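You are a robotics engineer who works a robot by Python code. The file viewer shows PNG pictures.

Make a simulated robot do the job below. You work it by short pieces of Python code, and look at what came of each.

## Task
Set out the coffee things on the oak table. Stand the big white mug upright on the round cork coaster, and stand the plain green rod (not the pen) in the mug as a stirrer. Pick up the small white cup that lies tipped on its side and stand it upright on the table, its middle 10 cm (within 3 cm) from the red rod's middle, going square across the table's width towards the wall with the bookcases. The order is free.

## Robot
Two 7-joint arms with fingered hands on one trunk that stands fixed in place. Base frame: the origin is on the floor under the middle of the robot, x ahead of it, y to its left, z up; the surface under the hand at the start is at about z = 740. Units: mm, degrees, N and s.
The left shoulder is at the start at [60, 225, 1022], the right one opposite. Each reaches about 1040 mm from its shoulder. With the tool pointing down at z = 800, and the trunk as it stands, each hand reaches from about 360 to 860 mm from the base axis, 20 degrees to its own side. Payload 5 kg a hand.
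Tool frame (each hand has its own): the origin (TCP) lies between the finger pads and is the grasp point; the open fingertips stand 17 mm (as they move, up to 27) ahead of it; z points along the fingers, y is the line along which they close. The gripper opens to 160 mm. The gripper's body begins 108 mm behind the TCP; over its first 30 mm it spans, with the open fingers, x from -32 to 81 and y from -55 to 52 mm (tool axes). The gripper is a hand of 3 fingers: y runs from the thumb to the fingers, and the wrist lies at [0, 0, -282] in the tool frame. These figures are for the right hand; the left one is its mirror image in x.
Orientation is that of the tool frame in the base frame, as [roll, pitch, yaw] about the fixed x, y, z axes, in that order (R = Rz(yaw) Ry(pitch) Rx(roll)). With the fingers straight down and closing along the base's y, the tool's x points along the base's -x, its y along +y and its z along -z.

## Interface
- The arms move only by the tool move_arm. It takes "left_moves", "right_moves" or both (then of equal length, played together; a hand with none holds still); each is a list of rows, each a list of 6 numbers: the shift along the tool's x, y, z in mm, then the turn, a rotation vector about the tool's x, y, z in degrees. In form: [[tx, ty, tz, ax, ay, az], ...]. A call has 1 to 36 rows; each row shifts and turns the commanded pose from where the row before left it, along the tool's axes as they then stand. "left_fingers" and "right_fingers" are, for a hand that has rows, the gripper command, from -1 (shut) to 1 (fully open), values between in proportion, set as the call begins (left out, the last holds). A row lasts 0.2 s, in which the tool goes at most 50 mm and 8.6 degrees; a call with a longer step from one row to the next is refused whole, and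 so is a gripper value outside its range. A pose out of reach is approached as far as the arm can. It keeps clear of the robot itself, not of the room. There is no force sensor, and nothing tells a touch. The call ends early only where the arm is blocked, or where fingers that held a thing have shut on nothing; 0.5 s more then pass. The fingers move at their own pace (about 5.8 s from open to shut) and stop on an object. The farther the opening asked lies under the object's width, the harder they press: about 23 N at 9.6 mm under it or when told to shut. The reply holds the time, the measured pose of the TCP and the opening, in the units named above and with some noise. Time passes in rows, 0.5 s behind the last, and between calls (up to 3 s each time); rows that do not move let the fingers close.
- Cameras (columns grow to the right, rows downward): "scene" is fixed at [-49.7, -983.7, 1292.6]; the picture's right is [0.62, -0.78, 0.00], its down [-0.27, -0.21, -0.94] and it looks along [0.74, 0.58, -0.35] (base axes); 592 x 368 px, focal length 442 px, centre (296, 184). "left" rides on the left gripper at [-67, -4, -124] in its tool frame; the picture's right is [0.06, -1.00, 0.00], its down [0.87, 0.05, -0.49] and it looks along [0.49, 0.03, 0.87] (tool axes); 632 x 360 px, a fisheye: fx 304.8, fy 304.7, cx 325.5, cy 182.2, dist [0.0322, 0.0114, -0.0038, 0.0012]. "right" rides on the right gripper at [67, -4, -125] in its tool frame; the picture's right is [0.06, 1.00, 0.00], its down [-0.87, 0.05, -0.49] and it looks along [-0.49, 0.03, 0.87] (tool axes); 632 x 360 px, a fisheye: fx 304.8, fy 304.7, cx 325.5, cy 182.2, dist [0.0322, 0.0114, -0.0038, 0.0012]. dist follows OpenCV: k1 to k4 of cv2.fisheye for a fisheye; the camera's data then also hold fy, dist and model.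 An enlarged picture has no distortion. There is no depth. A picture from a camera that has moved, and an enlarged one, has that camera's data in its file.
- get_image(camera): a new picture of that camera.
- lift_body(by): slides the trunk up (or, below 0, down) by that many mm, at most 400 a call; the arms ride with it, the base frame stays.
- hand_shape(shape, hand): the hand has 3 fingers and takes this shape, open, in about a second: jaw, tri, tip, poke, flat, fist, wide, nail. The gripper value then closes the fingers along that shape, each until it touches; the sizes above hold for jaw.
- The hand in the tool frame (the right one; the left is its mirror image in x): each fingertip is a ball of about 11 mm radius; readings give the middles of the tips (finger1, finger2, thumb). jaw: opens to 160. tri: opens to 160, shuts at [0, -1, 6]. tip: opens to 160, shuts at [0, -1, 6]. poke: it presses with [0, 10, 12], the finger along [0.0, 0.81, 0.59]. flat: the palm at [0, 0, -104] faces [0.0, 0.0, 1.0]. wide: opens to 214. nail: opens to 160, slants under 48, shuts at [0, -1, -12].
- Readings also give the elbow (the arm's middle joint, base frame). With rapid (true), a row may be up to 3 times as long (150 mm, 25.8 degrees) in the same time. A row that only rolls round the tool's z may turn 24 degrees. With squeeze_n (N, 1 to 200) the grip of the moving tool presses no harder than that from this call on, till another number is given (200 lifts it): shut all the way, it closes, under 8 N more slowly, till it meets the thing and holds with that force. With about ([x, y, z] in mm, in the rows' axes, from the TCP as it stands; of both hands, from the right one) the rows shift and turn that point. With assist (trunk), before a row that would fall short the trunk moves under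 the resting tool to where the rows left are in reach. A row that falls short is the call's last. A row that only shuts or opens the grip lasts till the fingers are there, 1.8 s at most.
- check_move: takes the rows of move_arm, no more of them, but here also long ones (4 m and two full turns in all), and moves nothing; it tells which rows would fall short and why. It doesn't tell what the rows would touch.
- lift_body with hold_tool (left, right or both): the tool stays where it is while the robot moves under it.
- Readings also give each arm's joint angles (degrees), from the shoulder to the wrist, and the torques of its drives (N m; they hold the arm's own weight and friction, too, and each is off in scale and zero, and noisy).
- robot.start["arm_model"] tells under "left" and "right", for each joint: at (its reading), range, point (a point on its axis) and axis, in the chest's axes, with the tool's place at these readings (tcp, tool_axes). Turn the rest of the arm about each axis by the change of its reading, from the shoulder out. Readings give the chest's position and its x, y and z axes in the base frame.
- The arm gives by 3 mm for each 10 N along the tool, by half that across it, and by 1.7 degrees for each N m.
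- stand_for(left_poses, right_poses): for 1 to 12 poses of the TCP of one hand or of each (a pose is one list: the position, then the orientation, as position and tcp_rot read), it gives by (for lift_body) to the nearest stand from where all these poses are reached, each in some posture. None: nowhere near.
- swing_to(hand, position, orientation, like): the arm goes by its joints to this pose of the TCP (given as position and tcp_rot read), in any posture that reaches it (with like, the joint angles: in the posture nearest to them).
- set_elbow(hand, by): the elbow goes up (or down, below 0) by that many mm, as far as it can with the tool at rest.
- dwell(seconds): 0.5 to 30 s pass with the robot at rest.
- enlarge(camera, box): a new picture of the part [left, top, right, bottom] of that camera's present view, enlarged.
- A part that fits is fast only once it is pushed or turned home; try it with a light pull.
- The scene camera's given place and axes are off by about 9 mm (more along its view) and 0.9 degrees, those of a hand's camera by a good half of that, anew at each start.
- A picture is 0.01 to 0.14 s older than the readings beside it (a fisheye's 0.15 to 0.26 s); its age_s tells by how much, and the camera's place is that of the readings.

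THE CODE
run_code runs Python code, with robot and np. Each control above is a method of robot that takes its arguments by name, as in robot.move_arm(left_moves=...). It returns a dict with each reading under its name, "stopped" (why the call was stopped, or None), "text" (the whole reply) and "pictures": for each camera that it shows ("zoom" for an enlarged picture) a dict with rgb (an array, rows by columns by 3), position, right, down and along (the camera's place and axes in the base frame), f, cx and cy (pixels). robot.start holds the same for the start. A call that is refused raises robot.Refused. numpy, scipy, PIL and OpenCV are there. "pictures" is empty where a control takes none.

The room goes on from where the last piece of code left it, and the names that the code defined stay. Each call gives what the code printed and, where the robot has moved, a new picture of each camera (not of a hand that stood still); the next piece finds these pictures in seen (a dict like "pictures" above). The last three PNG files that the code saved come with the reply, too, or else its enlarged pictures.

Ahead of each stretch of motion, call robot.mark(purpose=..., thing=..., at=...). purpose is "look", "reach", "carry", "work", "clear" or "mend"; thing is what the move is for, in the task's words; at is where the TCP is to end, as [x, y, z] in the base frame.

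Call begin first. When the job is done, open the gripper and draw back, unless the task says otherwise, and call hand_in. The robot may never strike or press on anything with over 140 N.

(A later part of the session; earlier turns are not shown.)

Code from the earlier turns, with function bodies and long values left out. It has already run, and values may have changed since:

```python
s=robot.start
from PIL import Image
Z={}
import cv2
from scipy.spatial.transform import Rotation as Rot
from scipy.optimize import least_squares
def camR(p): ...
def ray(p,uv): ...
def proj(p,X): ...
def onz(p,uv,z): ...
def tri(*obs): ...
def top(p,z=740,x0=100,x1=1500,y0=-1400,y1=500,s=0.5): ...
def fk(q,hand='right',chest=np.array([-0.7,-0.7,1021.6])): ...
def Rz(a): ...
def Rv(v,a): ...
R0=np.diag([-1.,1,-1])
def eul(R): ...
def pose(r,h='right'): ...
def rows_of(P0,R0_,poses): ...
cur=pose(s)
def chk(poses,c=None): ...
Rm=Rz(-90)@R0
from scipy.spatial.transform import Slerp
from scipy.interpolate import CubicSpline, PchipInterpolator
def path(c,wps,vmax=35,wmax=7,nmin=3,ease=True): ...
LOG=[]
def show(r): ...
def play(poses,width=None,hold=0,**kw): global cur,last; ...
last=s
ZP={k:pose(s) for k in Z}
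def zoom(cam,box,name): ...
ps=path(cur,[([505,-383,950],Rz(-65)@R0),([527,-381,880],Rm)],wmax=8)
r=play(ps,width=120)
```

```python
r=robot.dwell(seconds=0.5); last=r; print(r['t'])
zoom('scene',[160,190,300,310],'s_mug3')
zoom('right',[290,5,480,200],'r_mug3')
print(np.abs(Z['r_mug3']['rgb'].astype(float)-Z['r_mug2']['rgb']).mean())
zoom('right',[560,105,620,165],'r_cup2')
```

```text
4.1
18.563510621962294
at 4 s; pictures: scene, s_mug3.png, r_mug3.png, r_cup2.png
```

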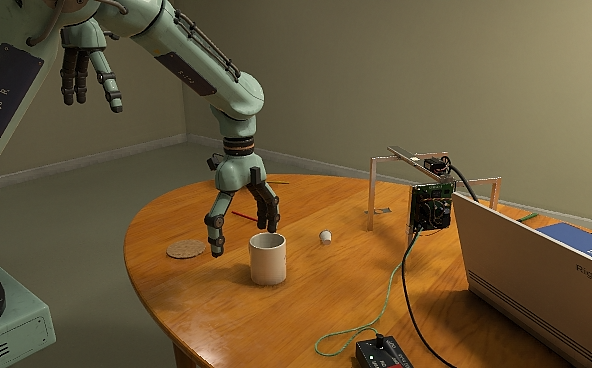

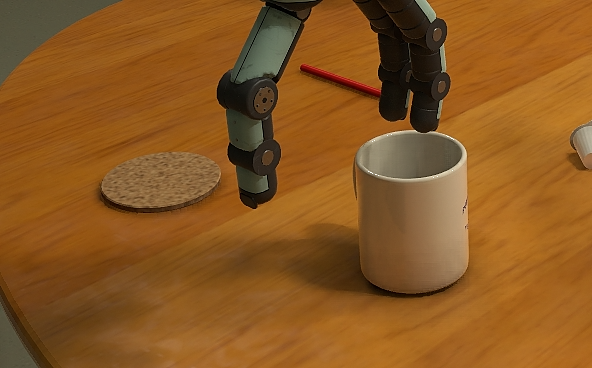

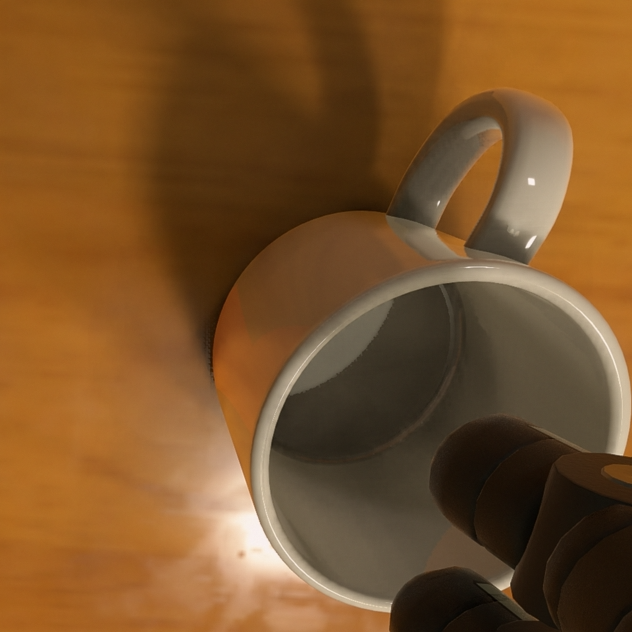

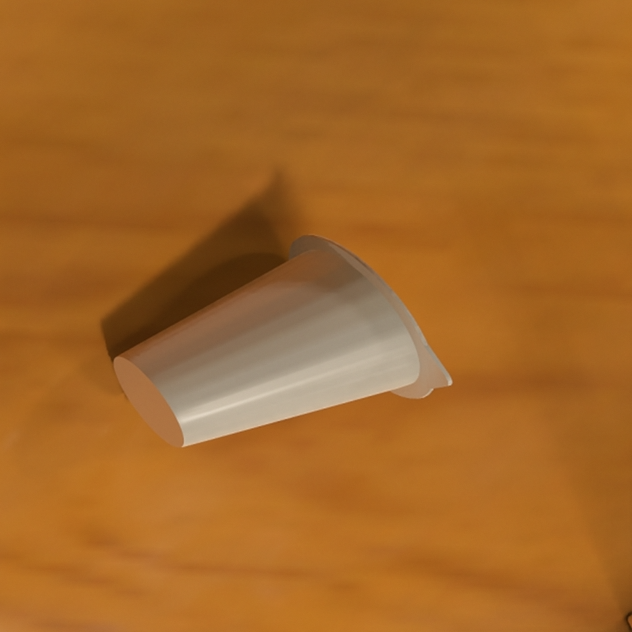

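```python
zoom('right',[410,110,530,230],'r_f2')
zoom('right',[110,115,210,215],'r_t2')
zoom('scene',[200,200,290,262],'s_f2')
show(last)
```

```text
stopped None
t 4.1
right_position [527.6, -380.9, 879.1]
right_tcp_rot [179.9, 0.0, 90.0]
right_gripper_width 119.0
right_shape jaw
right_fingertips [[15.1, 70.0, 6.4], [-15.1, 70.5, 7.5], [0.6, -72.5, 5.1]]
right_joint angles [13.4, 19.7, 1.9, 107.1, -42.4, 60.8, -11.9]
right_joint torques [-7.02, -18.92, 3.85, -7.84, 0.06, 0.07, -0.01]
right_elbow [226.4, -387.0, 1352.6]
chest position [-0.7, -0.7, 1021.6]
at 4 s; pictures: r_f2.png, r_t2.png, s_f2.png
```

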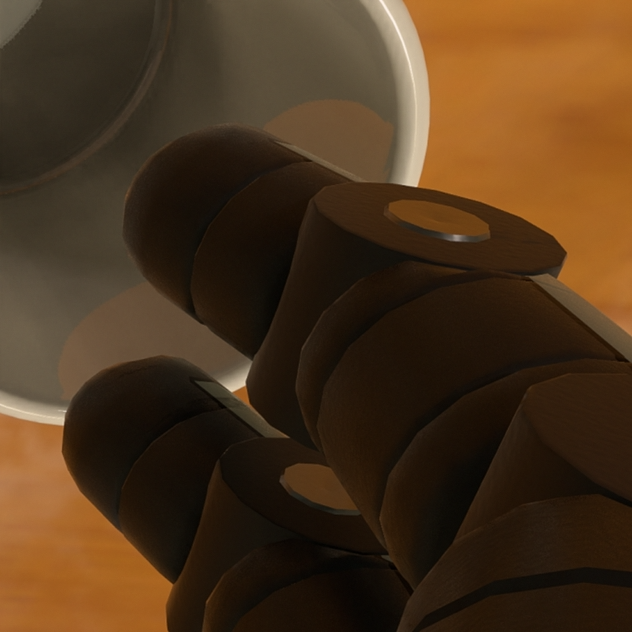

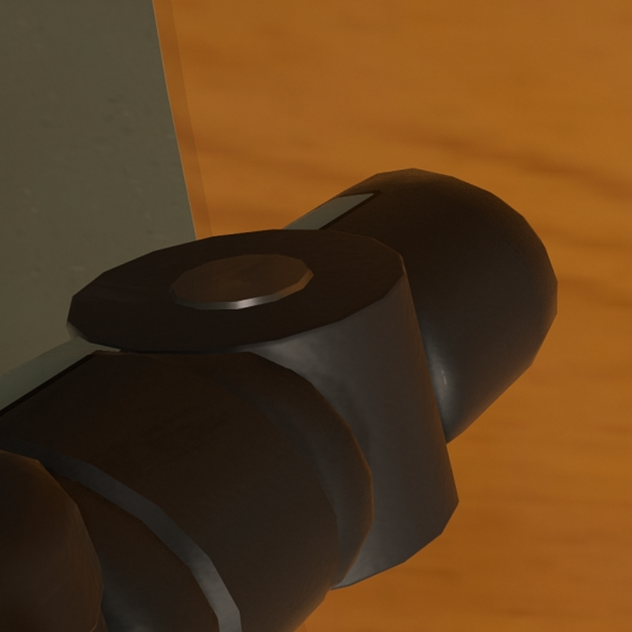

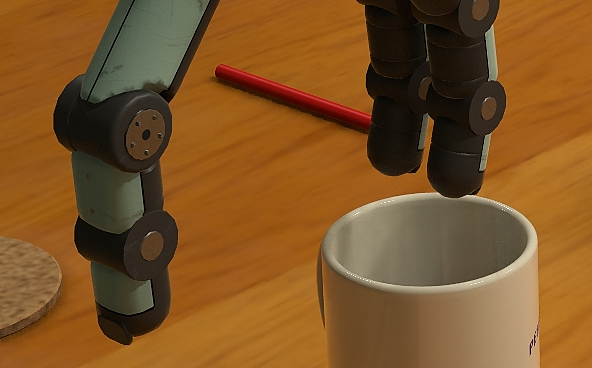

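```python
def cal(p,c):
    q=dict(p); R=camR(p); q['position']=p['position']+R@c[:3]
    R2=R@Rot.from_rotvec(np.radians(c[3:])).as_matrix()
    q['right'],q['down'],q['along']=R2.T; return q
V=dict(cs=np.zeros(6),cr=np.zeros(6),cl=np.zeros(6),tz=[738.],mug0=[527.,-381],mug1=[585.,-365],mugd=[41.,96],co=[572.,-125,48,5],
       ga=[855.,-172],gb=[922.,-78],ra=[812.,-155],rb=[810.,-50],rr=[4.],cup=[814.,-402,32],cupd=[10.,14,17,33],tab=[832.,-387,771],tipr=[11.,12.])
def unpack(x,V):
    o={};i=0
    for k,v in V.items(): o[k]=x[i:i+len(v)]; i+=len(v)
    return o
def C(n,v): return cal(Z[n],v['c'+n[0]])
def e_pt(n,v,X,uv,sig):  # miss distance in mm
    p=C(n,v); d=ray(p,uv)[0]; w=np.array(X)-p['position']; return (w-d*(w@d))/sig
th=np.linspace(0,2*np.pi,361)
def circ(c,a,r_):
    a=np.array(a,float); e1=np.cross(a,[0.3,0.9,0.1]); e1/=np.linalg.norm(e1); e2=np.cross(a,e1)
    return np.array(c)+r_*(np.outer(np.cos(th),e1)+np.outer(np.sin(th),e2))
def e_poly(n,v,P,uvs,sig):
    U=proj(C(n,v),P); out=[]
    A=U[:-1];D=U[1:]-A;L2=(D**2).sum(1)
    for uv in uvs:
        W=np.array(uv)-A; t=np.clip((W*D).sum(1)/L2,0,1); E=W-D*t[:,None]; i=np.argmin((E**2).sum(1))
        out.append(np.sign(D[i,0]*W[i,1]-D[i,1]*W[i,0])*np.linalg.norm(E[i])/sig)
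    return np.array(out)
def e_ball(n,v,X,rad,uvs,sig):
    p=C(n,v); d=ray(p,uvs); w=X-p['position']; return (np.linalg.norm(np.cross(d,w),axis=1)-rad)/sig
def cupgeo(v,key='cup'):
    rb,rt,rf,H=v['cupd']; t=np.arctan2(rf-rb,H); y=np.radians(v[key][2])
    a=np.array([np.cos(y)*np.cos(t),np.sin(y)*np.cos(t),np.sin(t)])
    return np.array([v[key][0],v[key][1],v['tz'][0]+rb*np.cos(t)]),a
def e_cone(n,v,B,a,uvs,sig):
    rb,rt,rf,H=v['cupd']; p=C(n,v); out=[]
    for d in ray(p,uvs):
        t0=(B+a*H/2-p['position'])@d; X=p['position']+np.outer(t0+np.linspace(-35,35,701),d)-B
        h=X@a; rad=np.linalg.norm(X-np.outer(h,a),axis=1); out.append((rad-(rb+(rt-rb)*h/H)).min()/sig)
    return np.array(out)
def tipsW(r,h='right'):
    P,R=pose(r,h); return P+np.array(r[h+'_fingertips'])@R.T
T0=tipsW(s); TL=tipsW(s,'left'); T1=tipsW(last)
UP=[0,0,1.]
def res0(v):
    tz=v['tz'][0]; E=[]
    E+=[v['cs']/[6,6,9,.55,.55,.55],v['cr']/[3.5,3.5,5,.33,.33,.33],v['cl']/[3.5,3.5,5,.33,.33,.33],[(tz-740)/6],(v['rr']-4)/.3,(v['tipr']-[11,12])/.7]
    mr,mh=v['mugd']
    m0=circ([*v['mug0'],tz+mh-2],UP,mr); m1=circ([*v['mug1'],tz+mh-2],UP,mr)   # centre line of the rim
    E.append(e_poly('r_mug',v,m0,[(116.5,378),(446.5,385),(280,235),(283,530)],1.5))
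    E.append(e_poly('s_mug',v,m0,[(276.5,202),(392,190),(338,169.5),(330,224)],1))
    E.append(e_poly('l_mug',v,m0,[(416,305),(536,243),(508,211),(445,339)],1))
    E.append(e_poly('l_mug2',v,m1,[(455.5,205),(490,239),(553,86),(479,134)],1.5))
    E.append(e_poly('r_mug3',v,m1,[(261,465),(478,271),(622,410),(330,335),(305,567),(380,602)],2))
    E.append(e_poly('s_f2',v,m1,[(325,252),(534,232),(440,195.5),(425,289)],1.5))
    cc=circ([v['co'][0],v['co'][1],tz+v['co'][3]],UP,v['co'][2]); cb=circ([v['co'][0],v['co'][1],tz],UP,v['co'][2])
    E.append(e_poly('s_mug',v,cc,[(101,186),(221,173),(168,152),(150,208)],1))
    E.append(e_poly('s_mug',v,cb,[(150,213)],1))
    E.append(e_poly('l_mug',v,cc,[(37,255),(154,228),(105,170),(87,314)],1))
    E.append(e_poly('r_f',v,cc,[(22,342),(45,285),(90,246),(130,229),(40,390)],2))
    zr=tz+v['rr'][0]
    for k,obs in dict(ga=[('s_rods',(240.5,152)),('r_rods',(380,295))],gb=[('s_rods',(201.5,91)),('r_rods',(476,353.5))],ra=[('s_rods',(175.5,166.5)),('r_rods',(418,257.5))],rb=[('s_rods',(56,125.5))]).items():
        for n,uv in obs: E.append(e_pt(n,v,[*v[k],zr],uv,1.))
    B,a=cupgeo(v); rb,rt,rf,H=v['cupd']
    cbot=circ(B,a,rb); cfl=circ(B+a*H,a,rf)
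    E.append(e_poly('s_cup',v,cbot,[(282,240),(355,232),(320,208),(316,265)],2))
    E.append(e_poly('r_cup',v,cbot,[(298,238),(245,294),(281,276),(263,257)],1.5))
    E.append(e_poly('r_cup2',v,cbot,[(117,357),(181,447),(163,390),(135,412)],2))
    E.append(e_poly('s_cup',v,cfl,[(240,175),(362,160),(275,125),(345,130),(250,199)],2))
    E.append(e_poly('r_cup',v,cfl,[(394,306),(385,295),(295,388),(305,398),(362,365)],1.5))
    E.append(e_poly('r_cup2',v,cfl,[(309,235),(289,252),(418,398),(377,277),(410,318)],2))
    E.append(e_cone('s_cup',v,B,a,[(254,182),(279,238),(354,170),(355,220)],.6))
    E.append(e_cone('r_cup',v,B,a,[(310,246),(375,297),(252,307),(298,377)],.5))
    E.append(e_cone('r_cup2',v,B,a,[(135,346),(290,259),(200,442),(390,392)],.5))
    for n,uv in [('s_cup',(313,109)),('r_cup',(322,402)),('r_cup2',(451,383))]: E.append(e_pt(n,v,v['tab'],uv,.7))
    rf_,rt_=v['tipr']
    E.append(e_ball('r_f2',v,T1[0],rf_,[(123,228),(133,183),(160,150),(200,128),(133,260)],.5))
    E.append(e_ball('r_f2',v,T1[1],rf_,[(62,450),(68,410),(95,376),(135,359),(74,482)],.5))
    E.append(e_ball('r_t2',v,T1[2],rt_,[(450,177),(495,196),(540,241),(557,295),(535,358)],.5))
    E.append(e_ball('s_f2',v,T1[0],rf_,[(367,150),(375,168),(393,176)],1))
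    E.append(e_ball('s_f2',v,T1[1],rf_,[(427,170),(435,189),(454,198)],1))
    E.append(e_ball('s_f2',v,T1[2],rt_,[(171,305),(162,325),(142,335)],1))
    E.append(e_ball('s_hand',v,T0[0],rf_,[(110,249),(136,225),(128,242),(92,242)],1))
    E.append(e_ball('s_hand',v,T0[1],rf_,[(170,232),(195,208),(187,226),(152,225)],1))
    E.append(e_ball('s_lhand',v,TL[1],rf_,[(136,271),(169,240),(159,263),(112,261)],1))
    E.append(e_ball('s_lhand',v,TL[0],rf_,[(219,259),(251,228),(242,250),(196,249)],1))
    return E
EXTRA=[]
def solve():
    global V
    def f(x):
        v=unpack(x,V); E=res0(v)
        for g in EXTRA: E+=g(v)
        return np.concatenate([np.ravel(e) for e in E])
    o=least_squares(f,np.concatenate([np.array(v,float) for v in V.values()]),loss='soft_l1',diff_step=None)
    sd=unpack(np.sqrt(np.diag(np.linalg.inv(o.jac.T@o.jac))),V); V=unpack(o.x,V)
    with np.printoptions(precision=2):
        for k in V: print(k,V[k],'+-',sd[k])
    print('rms',np.sqrt(np.mean(o.fun**2)),np.abs(o.fun).max()); return o
o=solve()
print([round(float(np.abs(e).max()),1) for e in res0(V)])
```

```text
cs [-0.12  5.51 -2.33  0.53 -0.26  0.48] +- [1.93 2.14 2.65 0.13 0.12 0.06]
cr [ 3.46  0.23  0.43 -0.73  0.13 -0.14] +- [0.57 0.36 0.85 0.06 0.09 0.11]
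cl [-4.23  3.08 -2.25 -0.38  0.1  -0.35] +- [3.24 3.6  3.25 0.4  0.27 0.34]
tz [739.44] +- [1.32]
mug0 [ 526.84 -375.89] +- [0.55 0.37]
mug1 [ 603.45 -376.5 ] +- [0.63 0.47]
mugd [38.74 96.73] +- [0.2  0.96]
co [ 572.5  -116.51   50.16    4.63] +- [1.11 1.13 0.44 1.05]
ga [ 856.66 -167.6 ] +- [2.   1.26]
gb [920.46 -74.36] +- [2.27 1.49]
ra [ 814.04 -148.26] +- [1.88 1.28]
rb [813.75 -37.14] +- [2.52 2.33]
rr [3.98] +- [0.3]
cup [ 815.92 -395.21   44.47] +- [1.35 0.73 0.53]
cupd [10.03 14.55 17.08 29.63] +- [0.13 0.26 0.17 0.3 ]
tab [ 834.52 -380.21  776.28] +- [1.79 0.86 1.49]
tipr [10.87 12.04] +- [0.39 0.37]
rms 2.1016578623607476 17.71484632759945
[1.0, 2.2, 1.2, 0.1, 0.1, 0.2, 0.7, 2.4, 2.5, 17.7, 2.2, 3.3, 0.8, 0.0, 0.2, 0.7, 0.2, 0.1, 0.2, 0.1, 0.2, 0.2, 0.0, 0.5, 0.7, 1.1, 1.0, 0.4, 0.4, 1.1, 0.1, 0.2, 0.3, 0.3, 0.3, 0.6, 0.8, 0.3, 1.1, 1.0, 0.7, 1.1, 0.6, 0.4, 0.5]
at 4 s; pictures: none, as the robot has not moved
```

```python
_res0=res0
def res0(v):
    E=_res0(v); E[9]=np.zeros(1); return E
o=solve()
mx,my=V['mug1']
ps=path(cur,[([mx-12,my,878],Rm),([mx,my,858],Rm),([mx,my,814],Rm)],vmax=22)
print(np.array([p[0] for p in ps])); chk(ps)
robot.mark(purpose='reach',thing='big white mug',at=[float(mx),float(my),814])
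r=play(ps,width=110)
```

```text
cs [ 0.59  5.49 -1.66  0.54 -0.31  0.48] +- [1.88 2.13 2.62 0.12 0.12 0.06]
cr [ 3.88  0.19  0.28 -0.74  0.1  -0.15] +- [0.58 0.36 0.85 0.06 0.09 0.11]
cl [-2.66  3.16 -0.19 -0.29  0.05 -0.18] +- [2.71 3.18 2.95 0.36 0.25 0.24]
tz [740.01] +- [1.31]
mug0 [ 526.38 -375.63] +- [0.5  0.36]
mug1 [ 604.   -376.35] +- [0.68 0.46]
mugd [38.68 96.5 ] +- [0.19 0.94]
co [ 571.51 -117.67   49.82    5.57] +- [1.06 1.09 0.41 1.09]
ga [ 856.04 -167.64] +- [2.   1.27]
gb [919.72 -74.48] +- [2.27 1.49]
ra [ 813.46 -148.33] +- [1.87 1.28]
rb [813.23 -37.12] +- [2.53 2.34]
rr [3.99] +- [0.3]
cup [ 815.5  -394.99   44.47] +- [1.35 0.72 0.52]
cupd [10.01 14.54 17.05 29.61] +- [0.13 0.26 0.17 0.29]
tab [ 834.13 -380.01  776.76] +- [1.78 0.85 1.49]
tipr [10.66 12.17] +- [0.39 0.37]
rms 0.5499005092729603 2.6980085138293757
[[ 535.6 -380.2  880. ]
 [ 551.4 -378.8  879.9]
 [ 570.7 -377.3  879.4]
 [ 586.3 -376.4  878.5]
 [ 599.1 -376.4  871.8]
 [ 604.  -376.4  852.7]
 [ 604.  -376.4  834.6]
 [ 604.  -376.4  821. ]
 [ 604.  -376.4  814. ]]
every row is in reach
right fingertips at the last pose, as now bent (base frame): [[674.0, -362.0, 807.0], [674.0, -392.0, 807.0], [532.0, -376.0, 809.0]]
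stopped None
t 6.3
right_position [605.1, -376.4, 814.1]
right_tcp_rot [-179.9, -0.1, 89.8]
right_gripper_width 110.9
right_shape jaw
right_fingertips [[14.2, 65.0, 7.1], [-15.0, 65.3, 7.1], [0.3, -65.9, 5.0]]
right_joint angles [12.9, 34.0, 1.1, 94.7, -42.4, 58.7, -10.6]
right_joint torques [-8.65, -23.32, 3.98, -7.18, 0.06, 0.01, -0.02]
right_elbow [308.9, -386.0, 1297.8]
chest position [-0.7, -0.7, 1021.6]
at 6 s; pictures: scene, right
```

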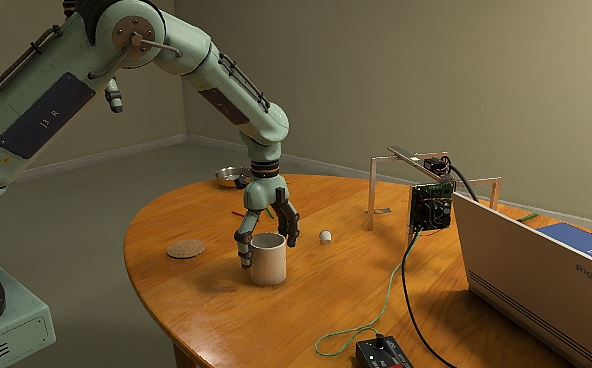

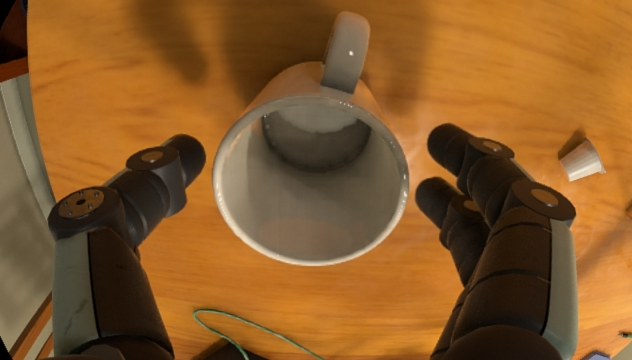

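```python
zoom('right',[548,125,618,195],'r_cup3')
r=play([],width=66,hold=1)
print(r['text'])
zoom('right',[195,50,430,285],'r_mug4')
zoom('scene',[160,190,300,310],'s_mug4')
```

```text
stopped None
t 9.0
right_position [605.6, -376.4, 814.1]
right_tcp_rot [-180.0, 0.0, 89.9]
right_gripper_width 72.1
right_shape jaw
right_fingertips [[15.5, 46.7, 7.0], [-14.9, 46.0, 7.5], [0.3, -48.9, 5.1]]
right_joint angles [12.9, 33.9, 1.1, 94.7, -42.4, 58.6, -10.6]
right_joint torques [-8.99, -24.28, 3.95, -8.54, -0.01, 0.18, -0.06]
right_elbow [308.9, -386.0, 1297.8]
chest position [-0.6, -0.7, 1021.6]
t: 9.0
left_position: [449.8, 1.0, 1133.0]
left_tcp_rot: [180.0, -0.1, -180.0]
left_gripper_width: 159.9
left_shape: jaw
left_fingertips: [[-14.9, 90.7, 5.9], [15.6, 90.7, 6.6], [0.3, -92.4, 5.2]]
left_joint angles: [-40.8, 19.7, 0.7, 88.4, -47.5, 103.5, 102.2]
left_joint torques: [-4.67, -14.31, 3.35, -9.6, -0.09, 0.09, 0.06]
left_elbow: [192.9, 242.8, 1405.5]
right_position: [605.6, -376.4, 814.1]
right_tcp_rot: [-180.0, 0.0, 89.9]
right_gripper_width: 72.1
right_shape: jaw
right_fingertips: [[15.5, 46.7, 7.0], [-14.9, 46.0, 7.5], [0.3, -48.9, 5.1]]
right_joint angles: [12.9, 33.9, 1.1, 94.7, -42.4, 58.6, -10.6]
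right_joint torques: [-8.99, -24.28, 3.95, -8.54, -0.01, 0.18, -0.06]
right_elbow: [308.9, -386.0, 1297.8]
right joints allow a turn about the tool's z of: [250.0, -170.0]
trunk travel left (down, up): [-410.0, 180.0]
chest position: [-0.6, -0.7, 1021.6]
chest axes: [[1.0, 0.0, -0.0002], [0.0, 1.0, 0.0001], [0.0002, -0.0001, 1.0]]
at 9 s; pictures: scene, right, r_cup3.png, r_mug4.png, s_mug4.png
```

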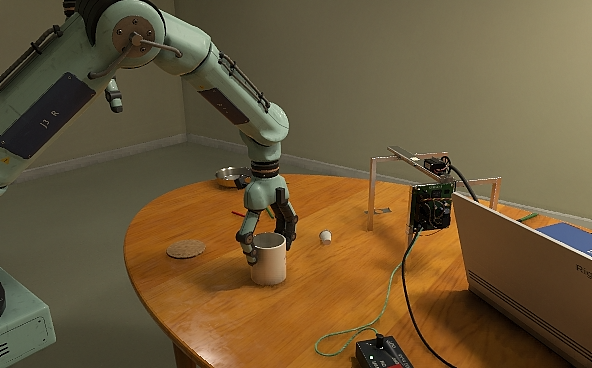

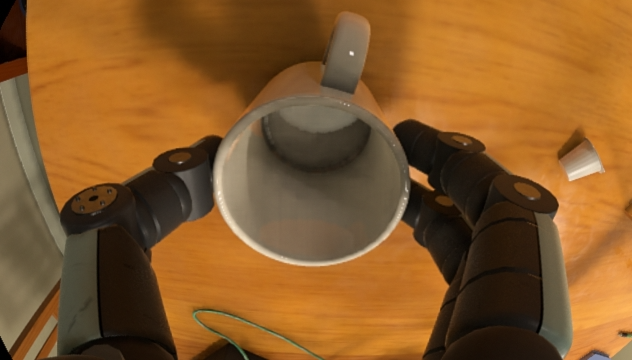

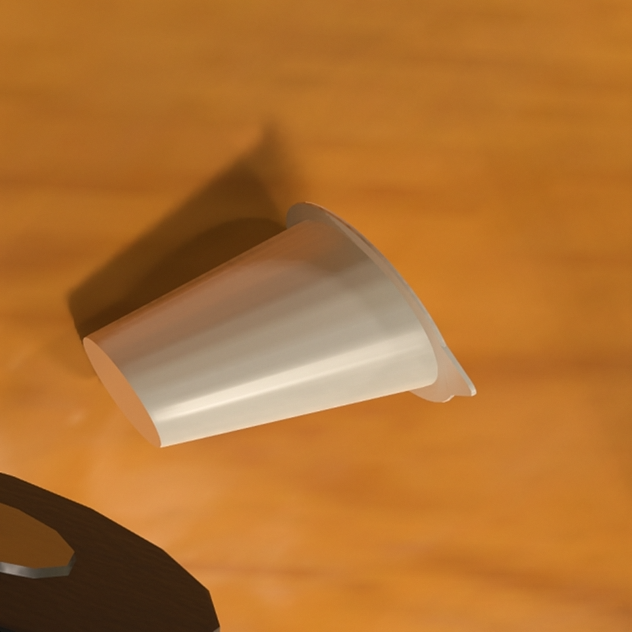

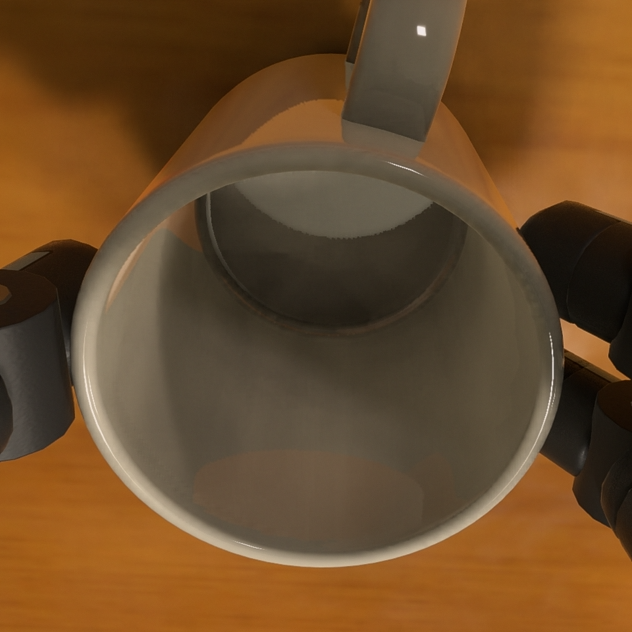

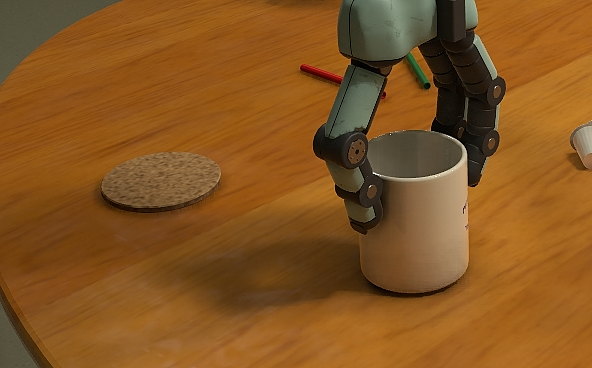

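```python
def ik(P,R,q,chest=np.array([-0.7,-0.7,1021.6]),w=np.ones(7)):
    q=np.array(q,float)
    def f(x):
        p,r_,_=fk(x,chest=chest); return np.r_[p-P,5*Rot.from_matrix(r_@R.T).as_rotvec(degrees=True),0.02*w*(x-q)]
    return least_squares(f,q).x
def iks(ps,q,**k):
    out=[]
    for P,R in ps: q=ik(np.array(P,float),R,q,**k); out.append(q)
    return np.array(out)
cx_,cy_=V['co'][:2]
ps=path(cur,[([mx-1,my+6,842],Rm),([mx-8,my+60,856],Rm),([cx_+4,cy_-35,852],Rm),([cx_,cy_,832],Rm)],vmax=35)
chk(ps)
Lp=np.array([[450,-92,1128],[450,-90,1170],[450,-75,1200],[450,-45,1245],[450,-35,1290],[517,-3,1258],[450,0,1415]])
for w in [np.ones(7),np.array([1,1,8,1,1,1,1])]:
  Q=iks(ps,last['right_joint angles'],w=w)
  for q in Q[-4:]:
    pts=fk(q)[2]; seg=np.r_[np.linspace(pts[3],pts[4],10),np.linspace(pts[4],pts[5],30)]
    print(q,pts[3],np.linalg.norm(seg[:,None]-Lp[None],axis=2).min(0))
```

```text
every row is in reach
right fingertips at the last pose, as now bent (base frame): [[617.0, -103.0, 825.0], [617.0, -133.0, 825.0], [522.0, -118.0, 827.0]]
[ -6.4  33.1   3.9 102.7 -44.6  60.2  12.9] [ 309.2 -304.7 1328.4] [144.7 138.6 151.1 185.5 208.2 214.6 296.3]
[ -9.1  34.4   4.3 102.8 -44.7  59.8  16.5] [ 314.6 -290.3 1327.3] [124.  116.  127.8 162.6 186.7 191.  278.9]
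[-10.6  36.2   4.3 103.1 -44.8  58.3  19.5] [ 322.6 -279.4 1322.5] [109.4 101.7 114.2 150.5 176.2 180.6 271.1]
[-11.4  37.2   4.3 103.2 -44.9  57.3  21.1] [ 327.2 -273.7 1319.5] [102.4  95.  108.  145.2 171.7 176.5 267.7]
[ -8.4  33.    1.2 102.7 -42.7  59.5  11.8] [ 308.  -298.2 1330.9] [144.  137.2 149.3 183.2 205.3 213.4 292.2]
[-11.4  34.4   1.2 102.8 -42.5  59.   15.1] [ 312.8 -282.9 1330.3] [123.1 114.4 125.6 159.8 183.3 189.5 274.1]
[-12.9  36.1   1.2 103.1 -42.4  57.4  18. ] [ 320.6 -271.7 1325.6] [108.3  99.8 111.5 147.3 172.3 178.8 265.8]
[-13.6  37.2   1.2 103.2 -42.4  56.5  19.5] [ 324.9 -265.8 1322.6] [101.2  92.8 105.1 141.7 167.6 174.4 262.2]
at 9 s; pictures: scene
```

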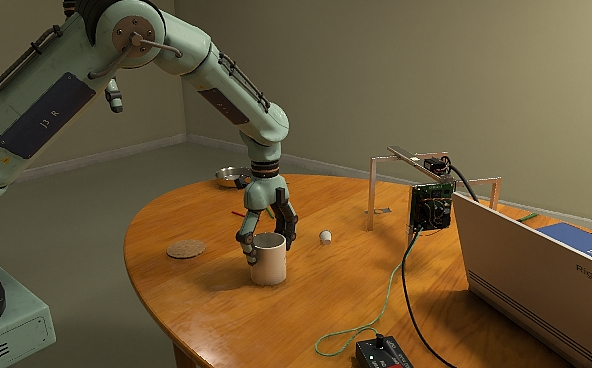

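```python
robot.mark(purpose='carry',thing='big white mug',at=[float(cx_),float(cy_),819.5])
r=play(ps,width=60)
zoom('right',[195,20,430,255],'r_mug5')
zoom('scene',[140,175,250,270],'s_mug5')
zoom('left',[350,0,470,60],'l_mug5')
```

```text
stopped None
t 11.7
right_position [571.8, -119.6, 834.3]
right_tcp_rot [-180.0, 0.1, 89.9]
right_gripper_width 71.4
right_shape jaw
right_fingertips [[14.9, 45.4, 6.8], [-14.9, 46.0, 7.5], [0.3, -48.9, 5.1]]
right_joint angles [-11.0, 36.8, 4.7, 103.5, -45.3, 57.5, 21.3]
right_joint torques [-8.82, -22.64, 4.92, -7.68, 0.15, -0.02, -0.06]
right_elbow [325.5, -276.9, 1321.5]
chest position [-0.6, -0.7, 1022.0]
at 12 s; pictures: scene, right, r_mug5.png, s_mug5.png, l_mug5.png
```

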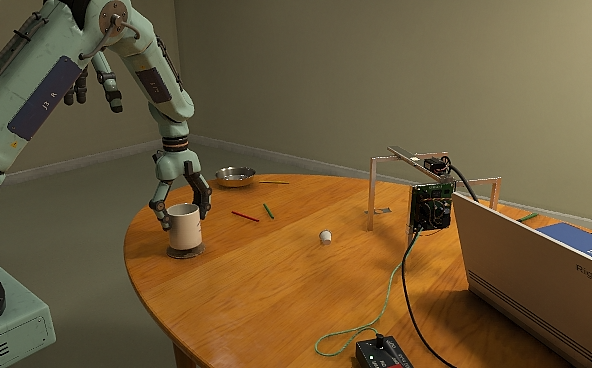

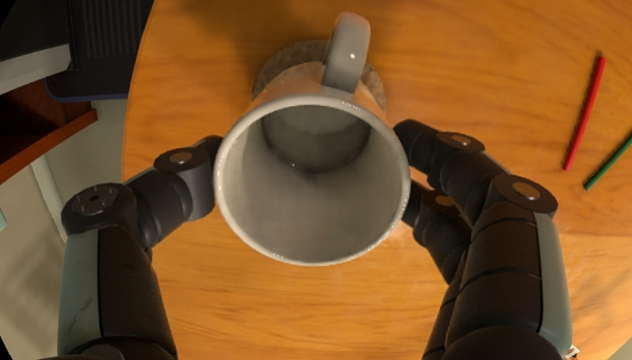

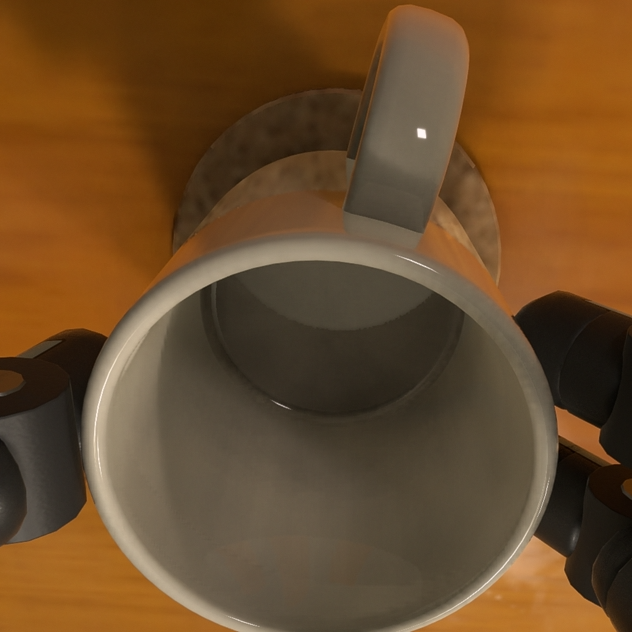

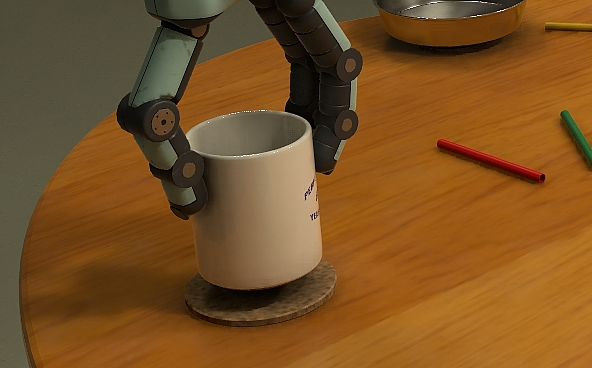

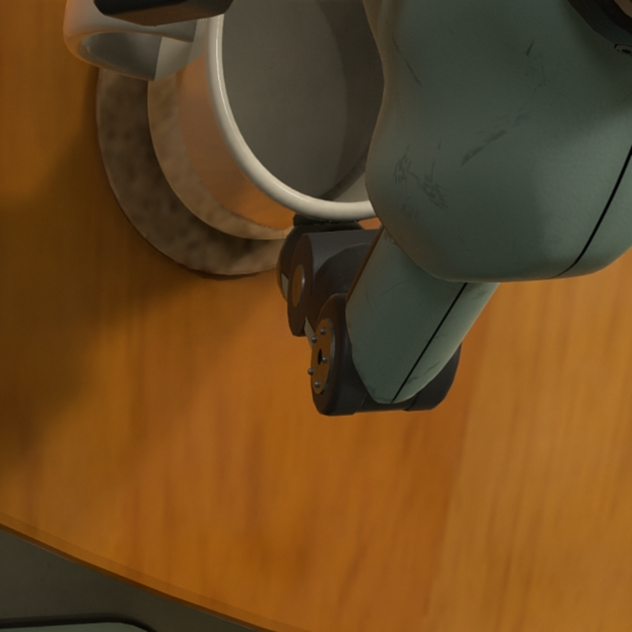

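```python
r=play([([cx_,cy_,826],Rm),([cx_,cy_,821.5],Rm),([cx_,cy_,818.8],Rm)],hold=1)
zoom('scene',[150,205,225,265],'s_mug6')
zoom('right',[555,35,632,200],'r_rods2')
```

```text
stopped None
t 12.7
right_position [570.8, -118.2, 819.1]
right_tcp_rot [-180.0, 0.0, 89.9]
right_gripper_width 71.4
right_shape jaw
right_fingertips [[14.9, 45.4, 6.8], [-14.9, 46.0, 7.5], [0.3, -48.9, 5.1]]
right_joint angles [-10.7, 38.1, 4.3, 103.8, -45.3, 55.6, 22.3]
right_joint torques [-8.9, -23.08, 4.63, -7.73, 0.06, -0.02, 0.01]
right_elbow [330.6, -275.6, 1314.9]
chest position [-0.5, -0.7, 1022.0]
at 13 s; pictures: scene, right, s_mug6.png, r_rods2.png
```

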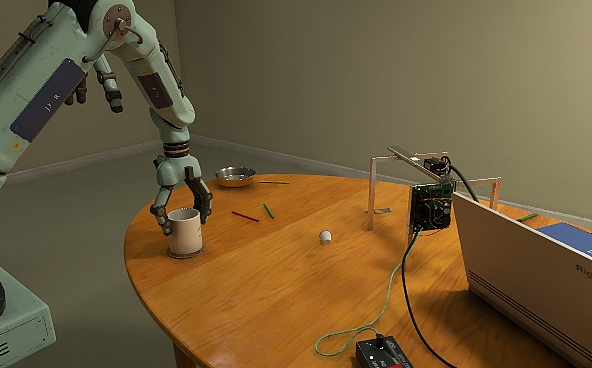

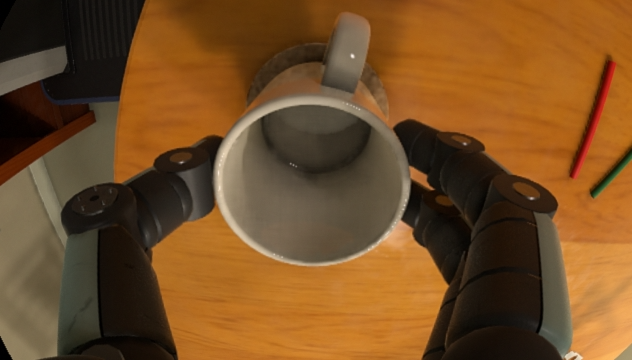

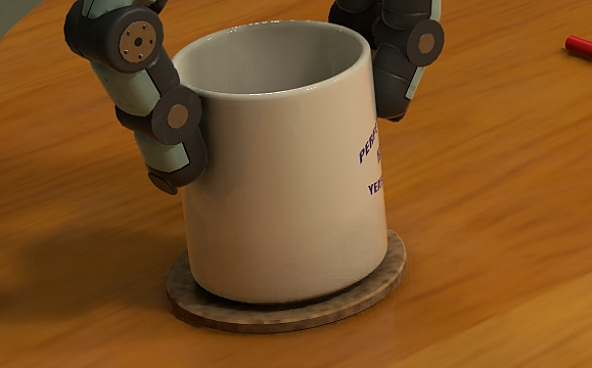

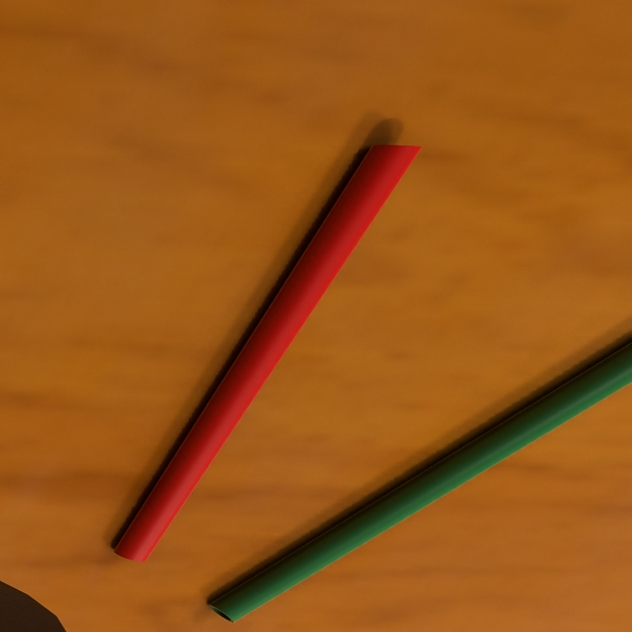

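```python
def e_cyl(n,v,A,B,rad,uvs,sig):
    p=C(n,v); d=ray(p,uvs); ax=np.array(B)-np.array(A); nn=np.cross(d,ax); nn/=np.linalg.norm(nn,axis=1)[:,None]
    return (np.abs(nn@(np.array(A)-p['position']))-rad)/sig
def ex1(v):
    E=[]; tz=v['tz'][0]; zr=tz+v['rr'][0]
    for k,uv in dict(ra=(130,555),rb=(396,146.5),ga=(221,613)).items(): E.append(e_pt('r_rods2',v,[*v[k],zr],uv,.7))
    E.append(e_cyl('r_rods2',v,[*v['ra'],zr],[*v['rb'],zr],v['rr'][0],[(113,550),(146,561),(371,146),(421,147)],.5))
    E.append(e_cyl('r_rods2',v,[*v['ga'],zr],[*v['gb'],zr],v['rr'][0],[(208,604),(234,622),(631,343),(631,383)],.6))
    B,a=cupgeo(v); rb,rt,rf,H=v['cupd']
    E.append(e_poly('r_cup3',v,circ(B,a,rb),[(85,338),(161,446),(133,385),(112,398)],3))
    E.append(e_poly('r_cup3',v,circ(B+a*H,a,rf),[(304,202),(286,218),(438,402),(380,253),(420,305)],3))
    E.append(e_cone('r_cup3',v,B,a,[(100,330),(286,230),(180,442),(412,391)],.5))
    E.append(e_pt('r_cup3',v,v['tab'],(475,393),.7))
    cc=circ([v['co'][0],v['co'][1],tz+v['co'][3]],UP,v['co'][2])
    return E
EXTRA.append(ex1); o=solve()
B,a=cupgeo(V); print(B,a*100,B+a*V['cupd'][3])
SH=np.array([59.3,-225.4,1022])
for P in [B+a*20,np.r_[V['ga'],744],np.r_[(V['ga']+V['gb'])/2,744]]: print(P,np.linalg.norm((P-SH)[:2]))
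print(np.linalg.norm(V['ga']-V['gb']),np.linalg.norm(V['ra']-V['rb']),(V['ra']+V['rb'])/2)
```

```text
cs [ 2.04  2.06 -3.13  0.32 -0.37  0.53] +- [1.72 1.77 2.21 0.1  0.11 0.06]
cr [ 5.28  0.81  0.71 -0.59 -0.1  -0.17] +- [0.61 0.39 0.85 0.06 0.09 0.1 ]
cl [-2.4   3.14  0.21 -0.32  0.05 -0.22] +- [2.69 3.32 3.01 0.37 0.25 0.25]
tz [738.94] +- [1.03]
mug0 [ 526.22 -375.65] +- [0.48 0.37]
mug1 [ 604.68 -376.71] +- [0.65 0.46]
mugd [38.65 97.04] +- [0.18 0.74]
co [ 571.1  -117.81   49.94    5.72] +- [1.07 1.1  0.43 1.12]
ga [ 853.88 -169.2 ] +- [1.22 0.87]
gb [917.99 -76.24] +- [1.82 1.35]
ra [ 811.59 -149.98] +- [1.02 0.84]
rb [811.33 -39.06] +- [1.13 0.85]
rr [4.01] +- [0.16]
cup [ 814.82 -395.61   44.54] +- [0.97 0.68 0.53]
cupd [10.1  14.49 17.16 29.66] +- [0.15 0.28 0.16 0.31]
tab [ 833.48 -380.63  775.6 ] +- [1.44 0.76 1.26]
tipr [10.27 12.59] +- [0.38 0.43]
rms 0.9693042324476889 4.3220708307593725
[ 814.8 -395.6  748.8] [69.3 68.2 23.1] [ 835.4 -375.4  755.6]
[ 828.7 -382.   753.4] 785.1545608682576
[ 853.9 -169.2  744. ] 796.5627881191564
[ 885.9 -122.7  744. ] 832.9862301136185
112.92399236226004 110.92018684088555 [811.5 -94.5]
at 13 s; pictures: none, as the robot has not moved
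```

```python
def unit(v): v=np.array(v,float); return v/np.linalg.norm(v)
def cupgrip(sg=18.5,thT=2.5,thF=22,gam=20):
    B,a=cupgeo(V); rb,rt,rf,H=V['cupd']
    w=unit(np.cross(a,UP)); n=np.cross(w,a); rc=rb+(rt-rb)*sg/H
    T=B+a*sg+(rc+12.1)*(-w*np.cos(np.radians(thT))+n*np.sin(np.radians(thT)))
    F=B+a*sg+(rc+10.8)*(w*np.cos(np.radians(thF))+n*np.sin(np.radians(thF)))
    D=np.linalg.norm(F-T); L=(F-T)/D
    dy=np.sqrt(D**2-15.3**2-1.5**2); Tt=np.array([0.3,-dy/2-0.6,5.1]); Lt=np.array([-15.3,dy,1.5])/D
    zt=unit(np.array([0,0,1.])-Lt*Lt[2])
    m=unit(np.cross(a,L)); m=m if m[2]<0 else -m
    zw=m*np.cos(np.radians(gam))-a*np.sin(np.radians(gam))
    R=np.c_[L,zw,np.cross(L,zw)]@np.c_[Lt,zt,np.cross(Lt,zt)].T
    P=T-R@Tt
    return P,R,dy-23
for thF,gam in [(16,15),(20,18),(22,20),(24,22),(28,24)]:
    P,R,op=cupgrip(thF=thF,gam=gam); W=P-281.7*R[:,2]
    print(thF,gam,P,eul(R),round(op,1),'wrist',W,round(np.linalg.norm(W-SH),1))
    for o_ in [op,42]:
        print('   heights',[round((P+R@np.array(t))[2]-V['tz'][0],1) for t in [(15,o_/2+11,6.6),(-15,o_/2+11,6.6),(0,-o_/2-12,5.1),(5,-o_/2-23,17)]])
zoom('scene',[145,195,185,235],'s_th6'); zoom('left',[370,0,450,50],'l_th6')
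```

```text
16 15 [ 829.8 -376.   762.1] [172.8   4.   61.3] 22.4 wrist [ 808.3 -341.7 1040.9] 758.2
   heights [np.float64(18.3), np.float64(20.5), np.float64(15.2), np.float64(1.7)]
   heights [np.float64(19.6), np.float64(21.7), np.float64(14.0), np.float64(0.5)]
20 18 [ 829.7 -375.6  762.4] [171.9   7.4  60.5] 22.1 wrist [ 812.8 -324.8 1038.9] 760.3
   heights [np.float64(18.1), np.float64(22.0), np.float64(15.2), np.float64(1.4)]
   heights [np.float64(19.5), np.float64(23.4), np.float64(13.8), np.float64(-0.0)]
22 20 [ 829.7 -375.5  762.5] [171.6   9.6  60. ] 21.9 wrist [ 817.1 -314.8 1037.3] 763.2
   heights [np.float64(17.7), np.float64(22.7), np.float64(15.2), np.float64(1.2)]
   heights [np.float64(19.2), np.float64(24.2), np.float64(13.8), np.float64(-0.2)]
24 22 [ 829.6 -375.3  762.5] [171.3  11.7  59.5] 21.7 wrist [ 821.5 -304.9 1035.2] 766.4
   heights [np.float64(17.4), np.float64(23.5), np.float64(15.2), np.float64(1.1)]
   heights [np.float64(18.9), np.float64(25.0), np.float64(13.7), np.float64(-0.4)]
28 24 [ 829.3 -375.   762.9] [170.   14.1  58.5] 21.3 wrist [ 822.9 -291.9 1032. ] 766.6
   heights [np.float64(17.6), np.float64(24.9), np.float64(15.3), np.float64(0.8)]
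   heights [np.float64(19.4), np.float64(26.7), np.float64(13.5), np.float64(-0.9)]
at 13 s; pictures: s_th6.png, l_th6.png
```

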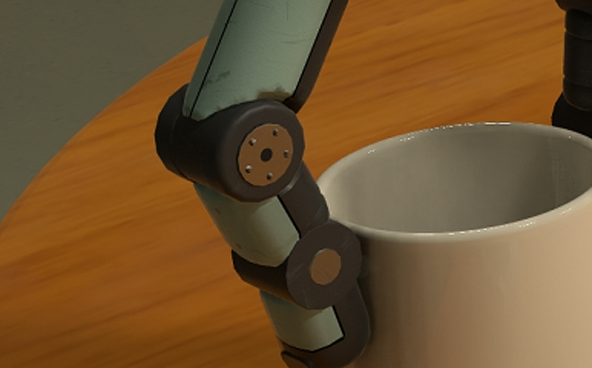

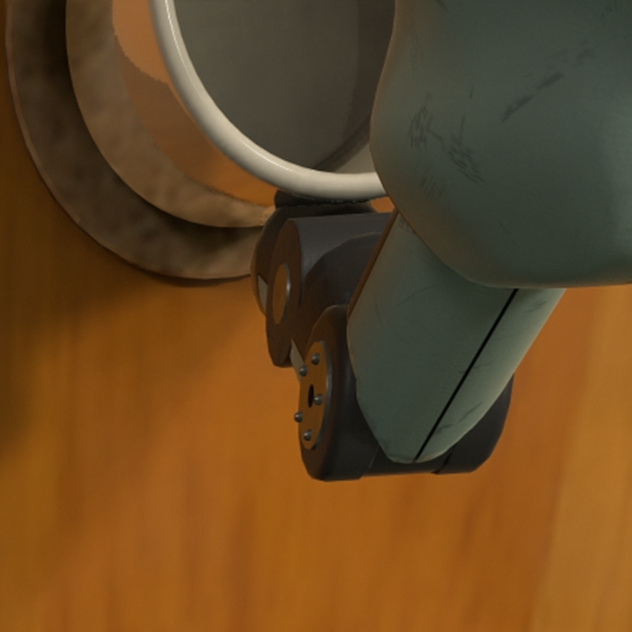

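```python
Pg,Rg,op=cupgrip(thT=5,thF=21.5,gam=15); print(Pg,eul(Rg),op,np.linalg.norm(Pg-281.7*Rg[:,2]-SH))
Ppre=Pg-42*Rg[:,2]
up=path(([cx_,cy_,818.3],Rm),[([cx_,cy_,872],Rm)],vmax=25,ease=False)
go=path(up[-1],[([cx_+35,cy_-45,885],Rz(-95)@R0),(Ppre+[-45,30,40],Rg),(Ppre,Rg)],vmax=40)
c=chk(up+go)
if 'every row is in reach' in c['text']:
    robot.mark(purpose='clear',thing='big white mug',at=[float(cx_),float(cy_),872])
    r=play([([cx_,cy_,818.3],Rm)]*6+up,width=100)
    zoom('right',[215,30,420,235],'r_mug7')
    if not r['stopped']:
        robot.mark(purpose='reach',thing='small white cup',at=[float(v) for v in Pg])
        r=play(go,width=40)
        zoom('scene',[290,190,380,260],'s_cup4')
        zoom('right',[235,80,400,245],'r_cup4')
```

```text
[ 829.3 -375.9  763.6] [171.5   4.5  61.2] 21.71298575146978 752.4346665961666
every row is in reach
right fingertips at the last pose, as now bent (base frame): [[872.0, -379.0, 804.0], [859.0, -406.0, 806.0], [783.0, -348.0, 793.0]]
stopped None
t 16.8
right_position [571.0, -117.0, 871.3]
right_tcp_rot [-180.0, 0.0, 89.9]
right_gripper_width 98.3
right_shape jaw
right_fingertips [[14.5, 59.8, 6.8], [-14.4, 60.8, 6.8], [0.4, -61.9, 5.4]]
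right_joint angles [-11.0, 34.0, 6.7, 101.7, -45.8, 63.5, 18.6]
right_joint torques [-8.09, -20.34, 4.22, -7.65, 0.04, 0.01, 0.01]
right_elbow [309.2, -280.2, 1332.3]
chest position [-0.6, -0.6, 1021.7]
stopped None
t 19.6
right_position [824.7, -369.4, 804.7]
right_tcp_rot [172.0, 4.5, 61.5]
right_gripper_width 40.0
right_shape jaw
right_fingertips [[15.1, 31.2, 5.9], [-15.2, 29.6, 7.5], [0.1, -32.1, 4.8]]
right_joint angles [4.6, 68.9, -6.2, 30.0, -47.7, 87.7, 0.1]
right_joint torques [-12.13, -31.25, 1.1, -9.55, -0.14, -0.15, 0.03]
right_elbow [448.1, -296.8, 1112.0]
chest position [-0.9, -0.7, 1021.7]
at 20 s; pictures: scene, right, r_mug7.png, s_cup4.png, r_cup4.png
```

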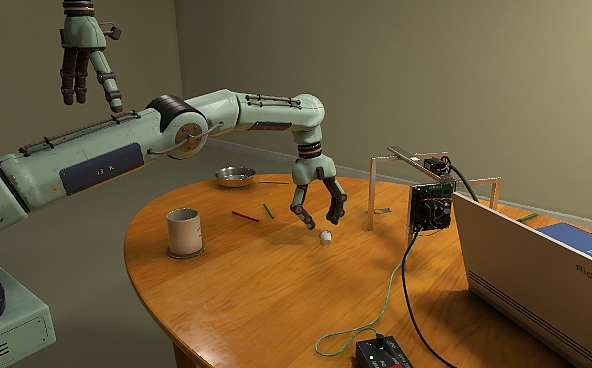

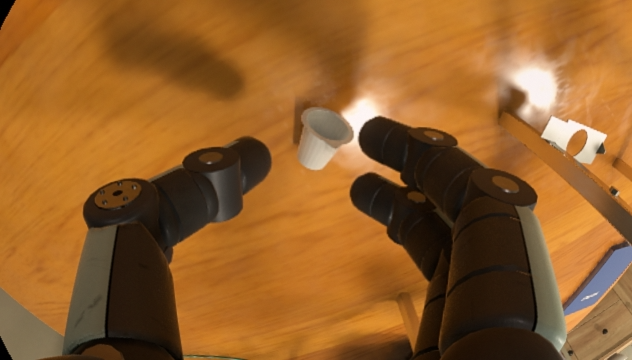

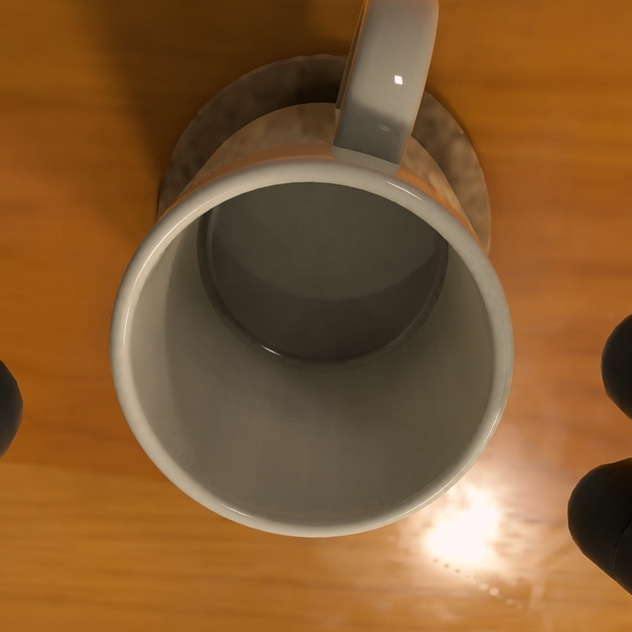

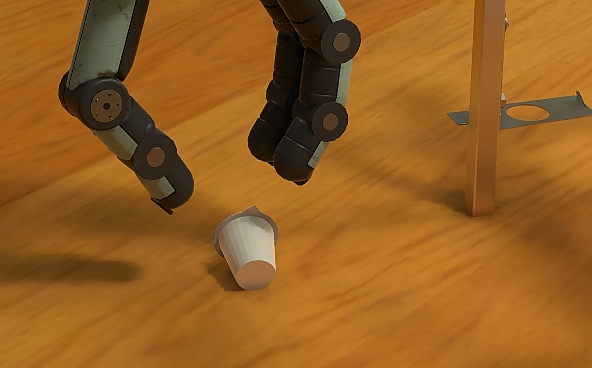

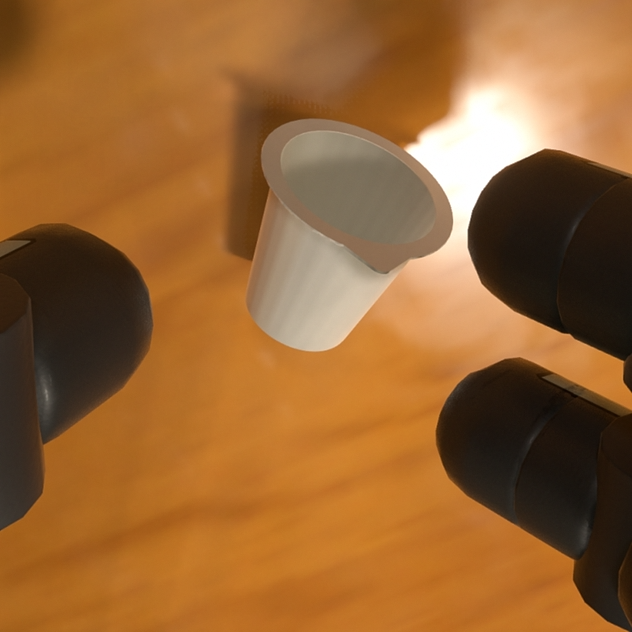

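```python
g=robot.get_image(camera='right'); print(g.keys(), g['text'][:300])
p=zoom('right',[235,80,400,245],'r_cup5'); print(p['position'],Z['r_cup4']['position'],p['along']*100,Z['r_cup4']['along']*100)
zoom('scene',[295,205,350,250],'s_cup5')
im=p['rgb'].copy(); pc=C('r_cup5',V); B,a=cupgeo(V); rb,rt,rf,H=V['cupd']
for P_ in [circ(B,a,rb),circ(B+a*H,a,rf)]:
    for uv in proj(pc,P_[::6]): cv2.circle(im,tuple(int(round(x)) for x in uv),1,(0,255,0),-1)
for t,rad in zip(tipsW(last),[10.5,10.5,12.2]):
    for uv in proj(pc,circ(t,unit(t-pc['position']),rad)[::8]): cv2.circle(im,tuple(int(round(x)) for x in uv),1,(0,255,255),-1)
Image.fromarray(im).save('ov.png')
```

```text
dict_keys(['stopped', 'text', 'taken', 'pictures']) taken
[ 841.7 -293.4  921.1] [ 841.7 -293.4  921.1] [-12.8 -56.3 -81.7] [-12.8 -56.3 -81.7]
at 20 s; pictures: r_cup5.png, s_cup5.png, ov.png
```

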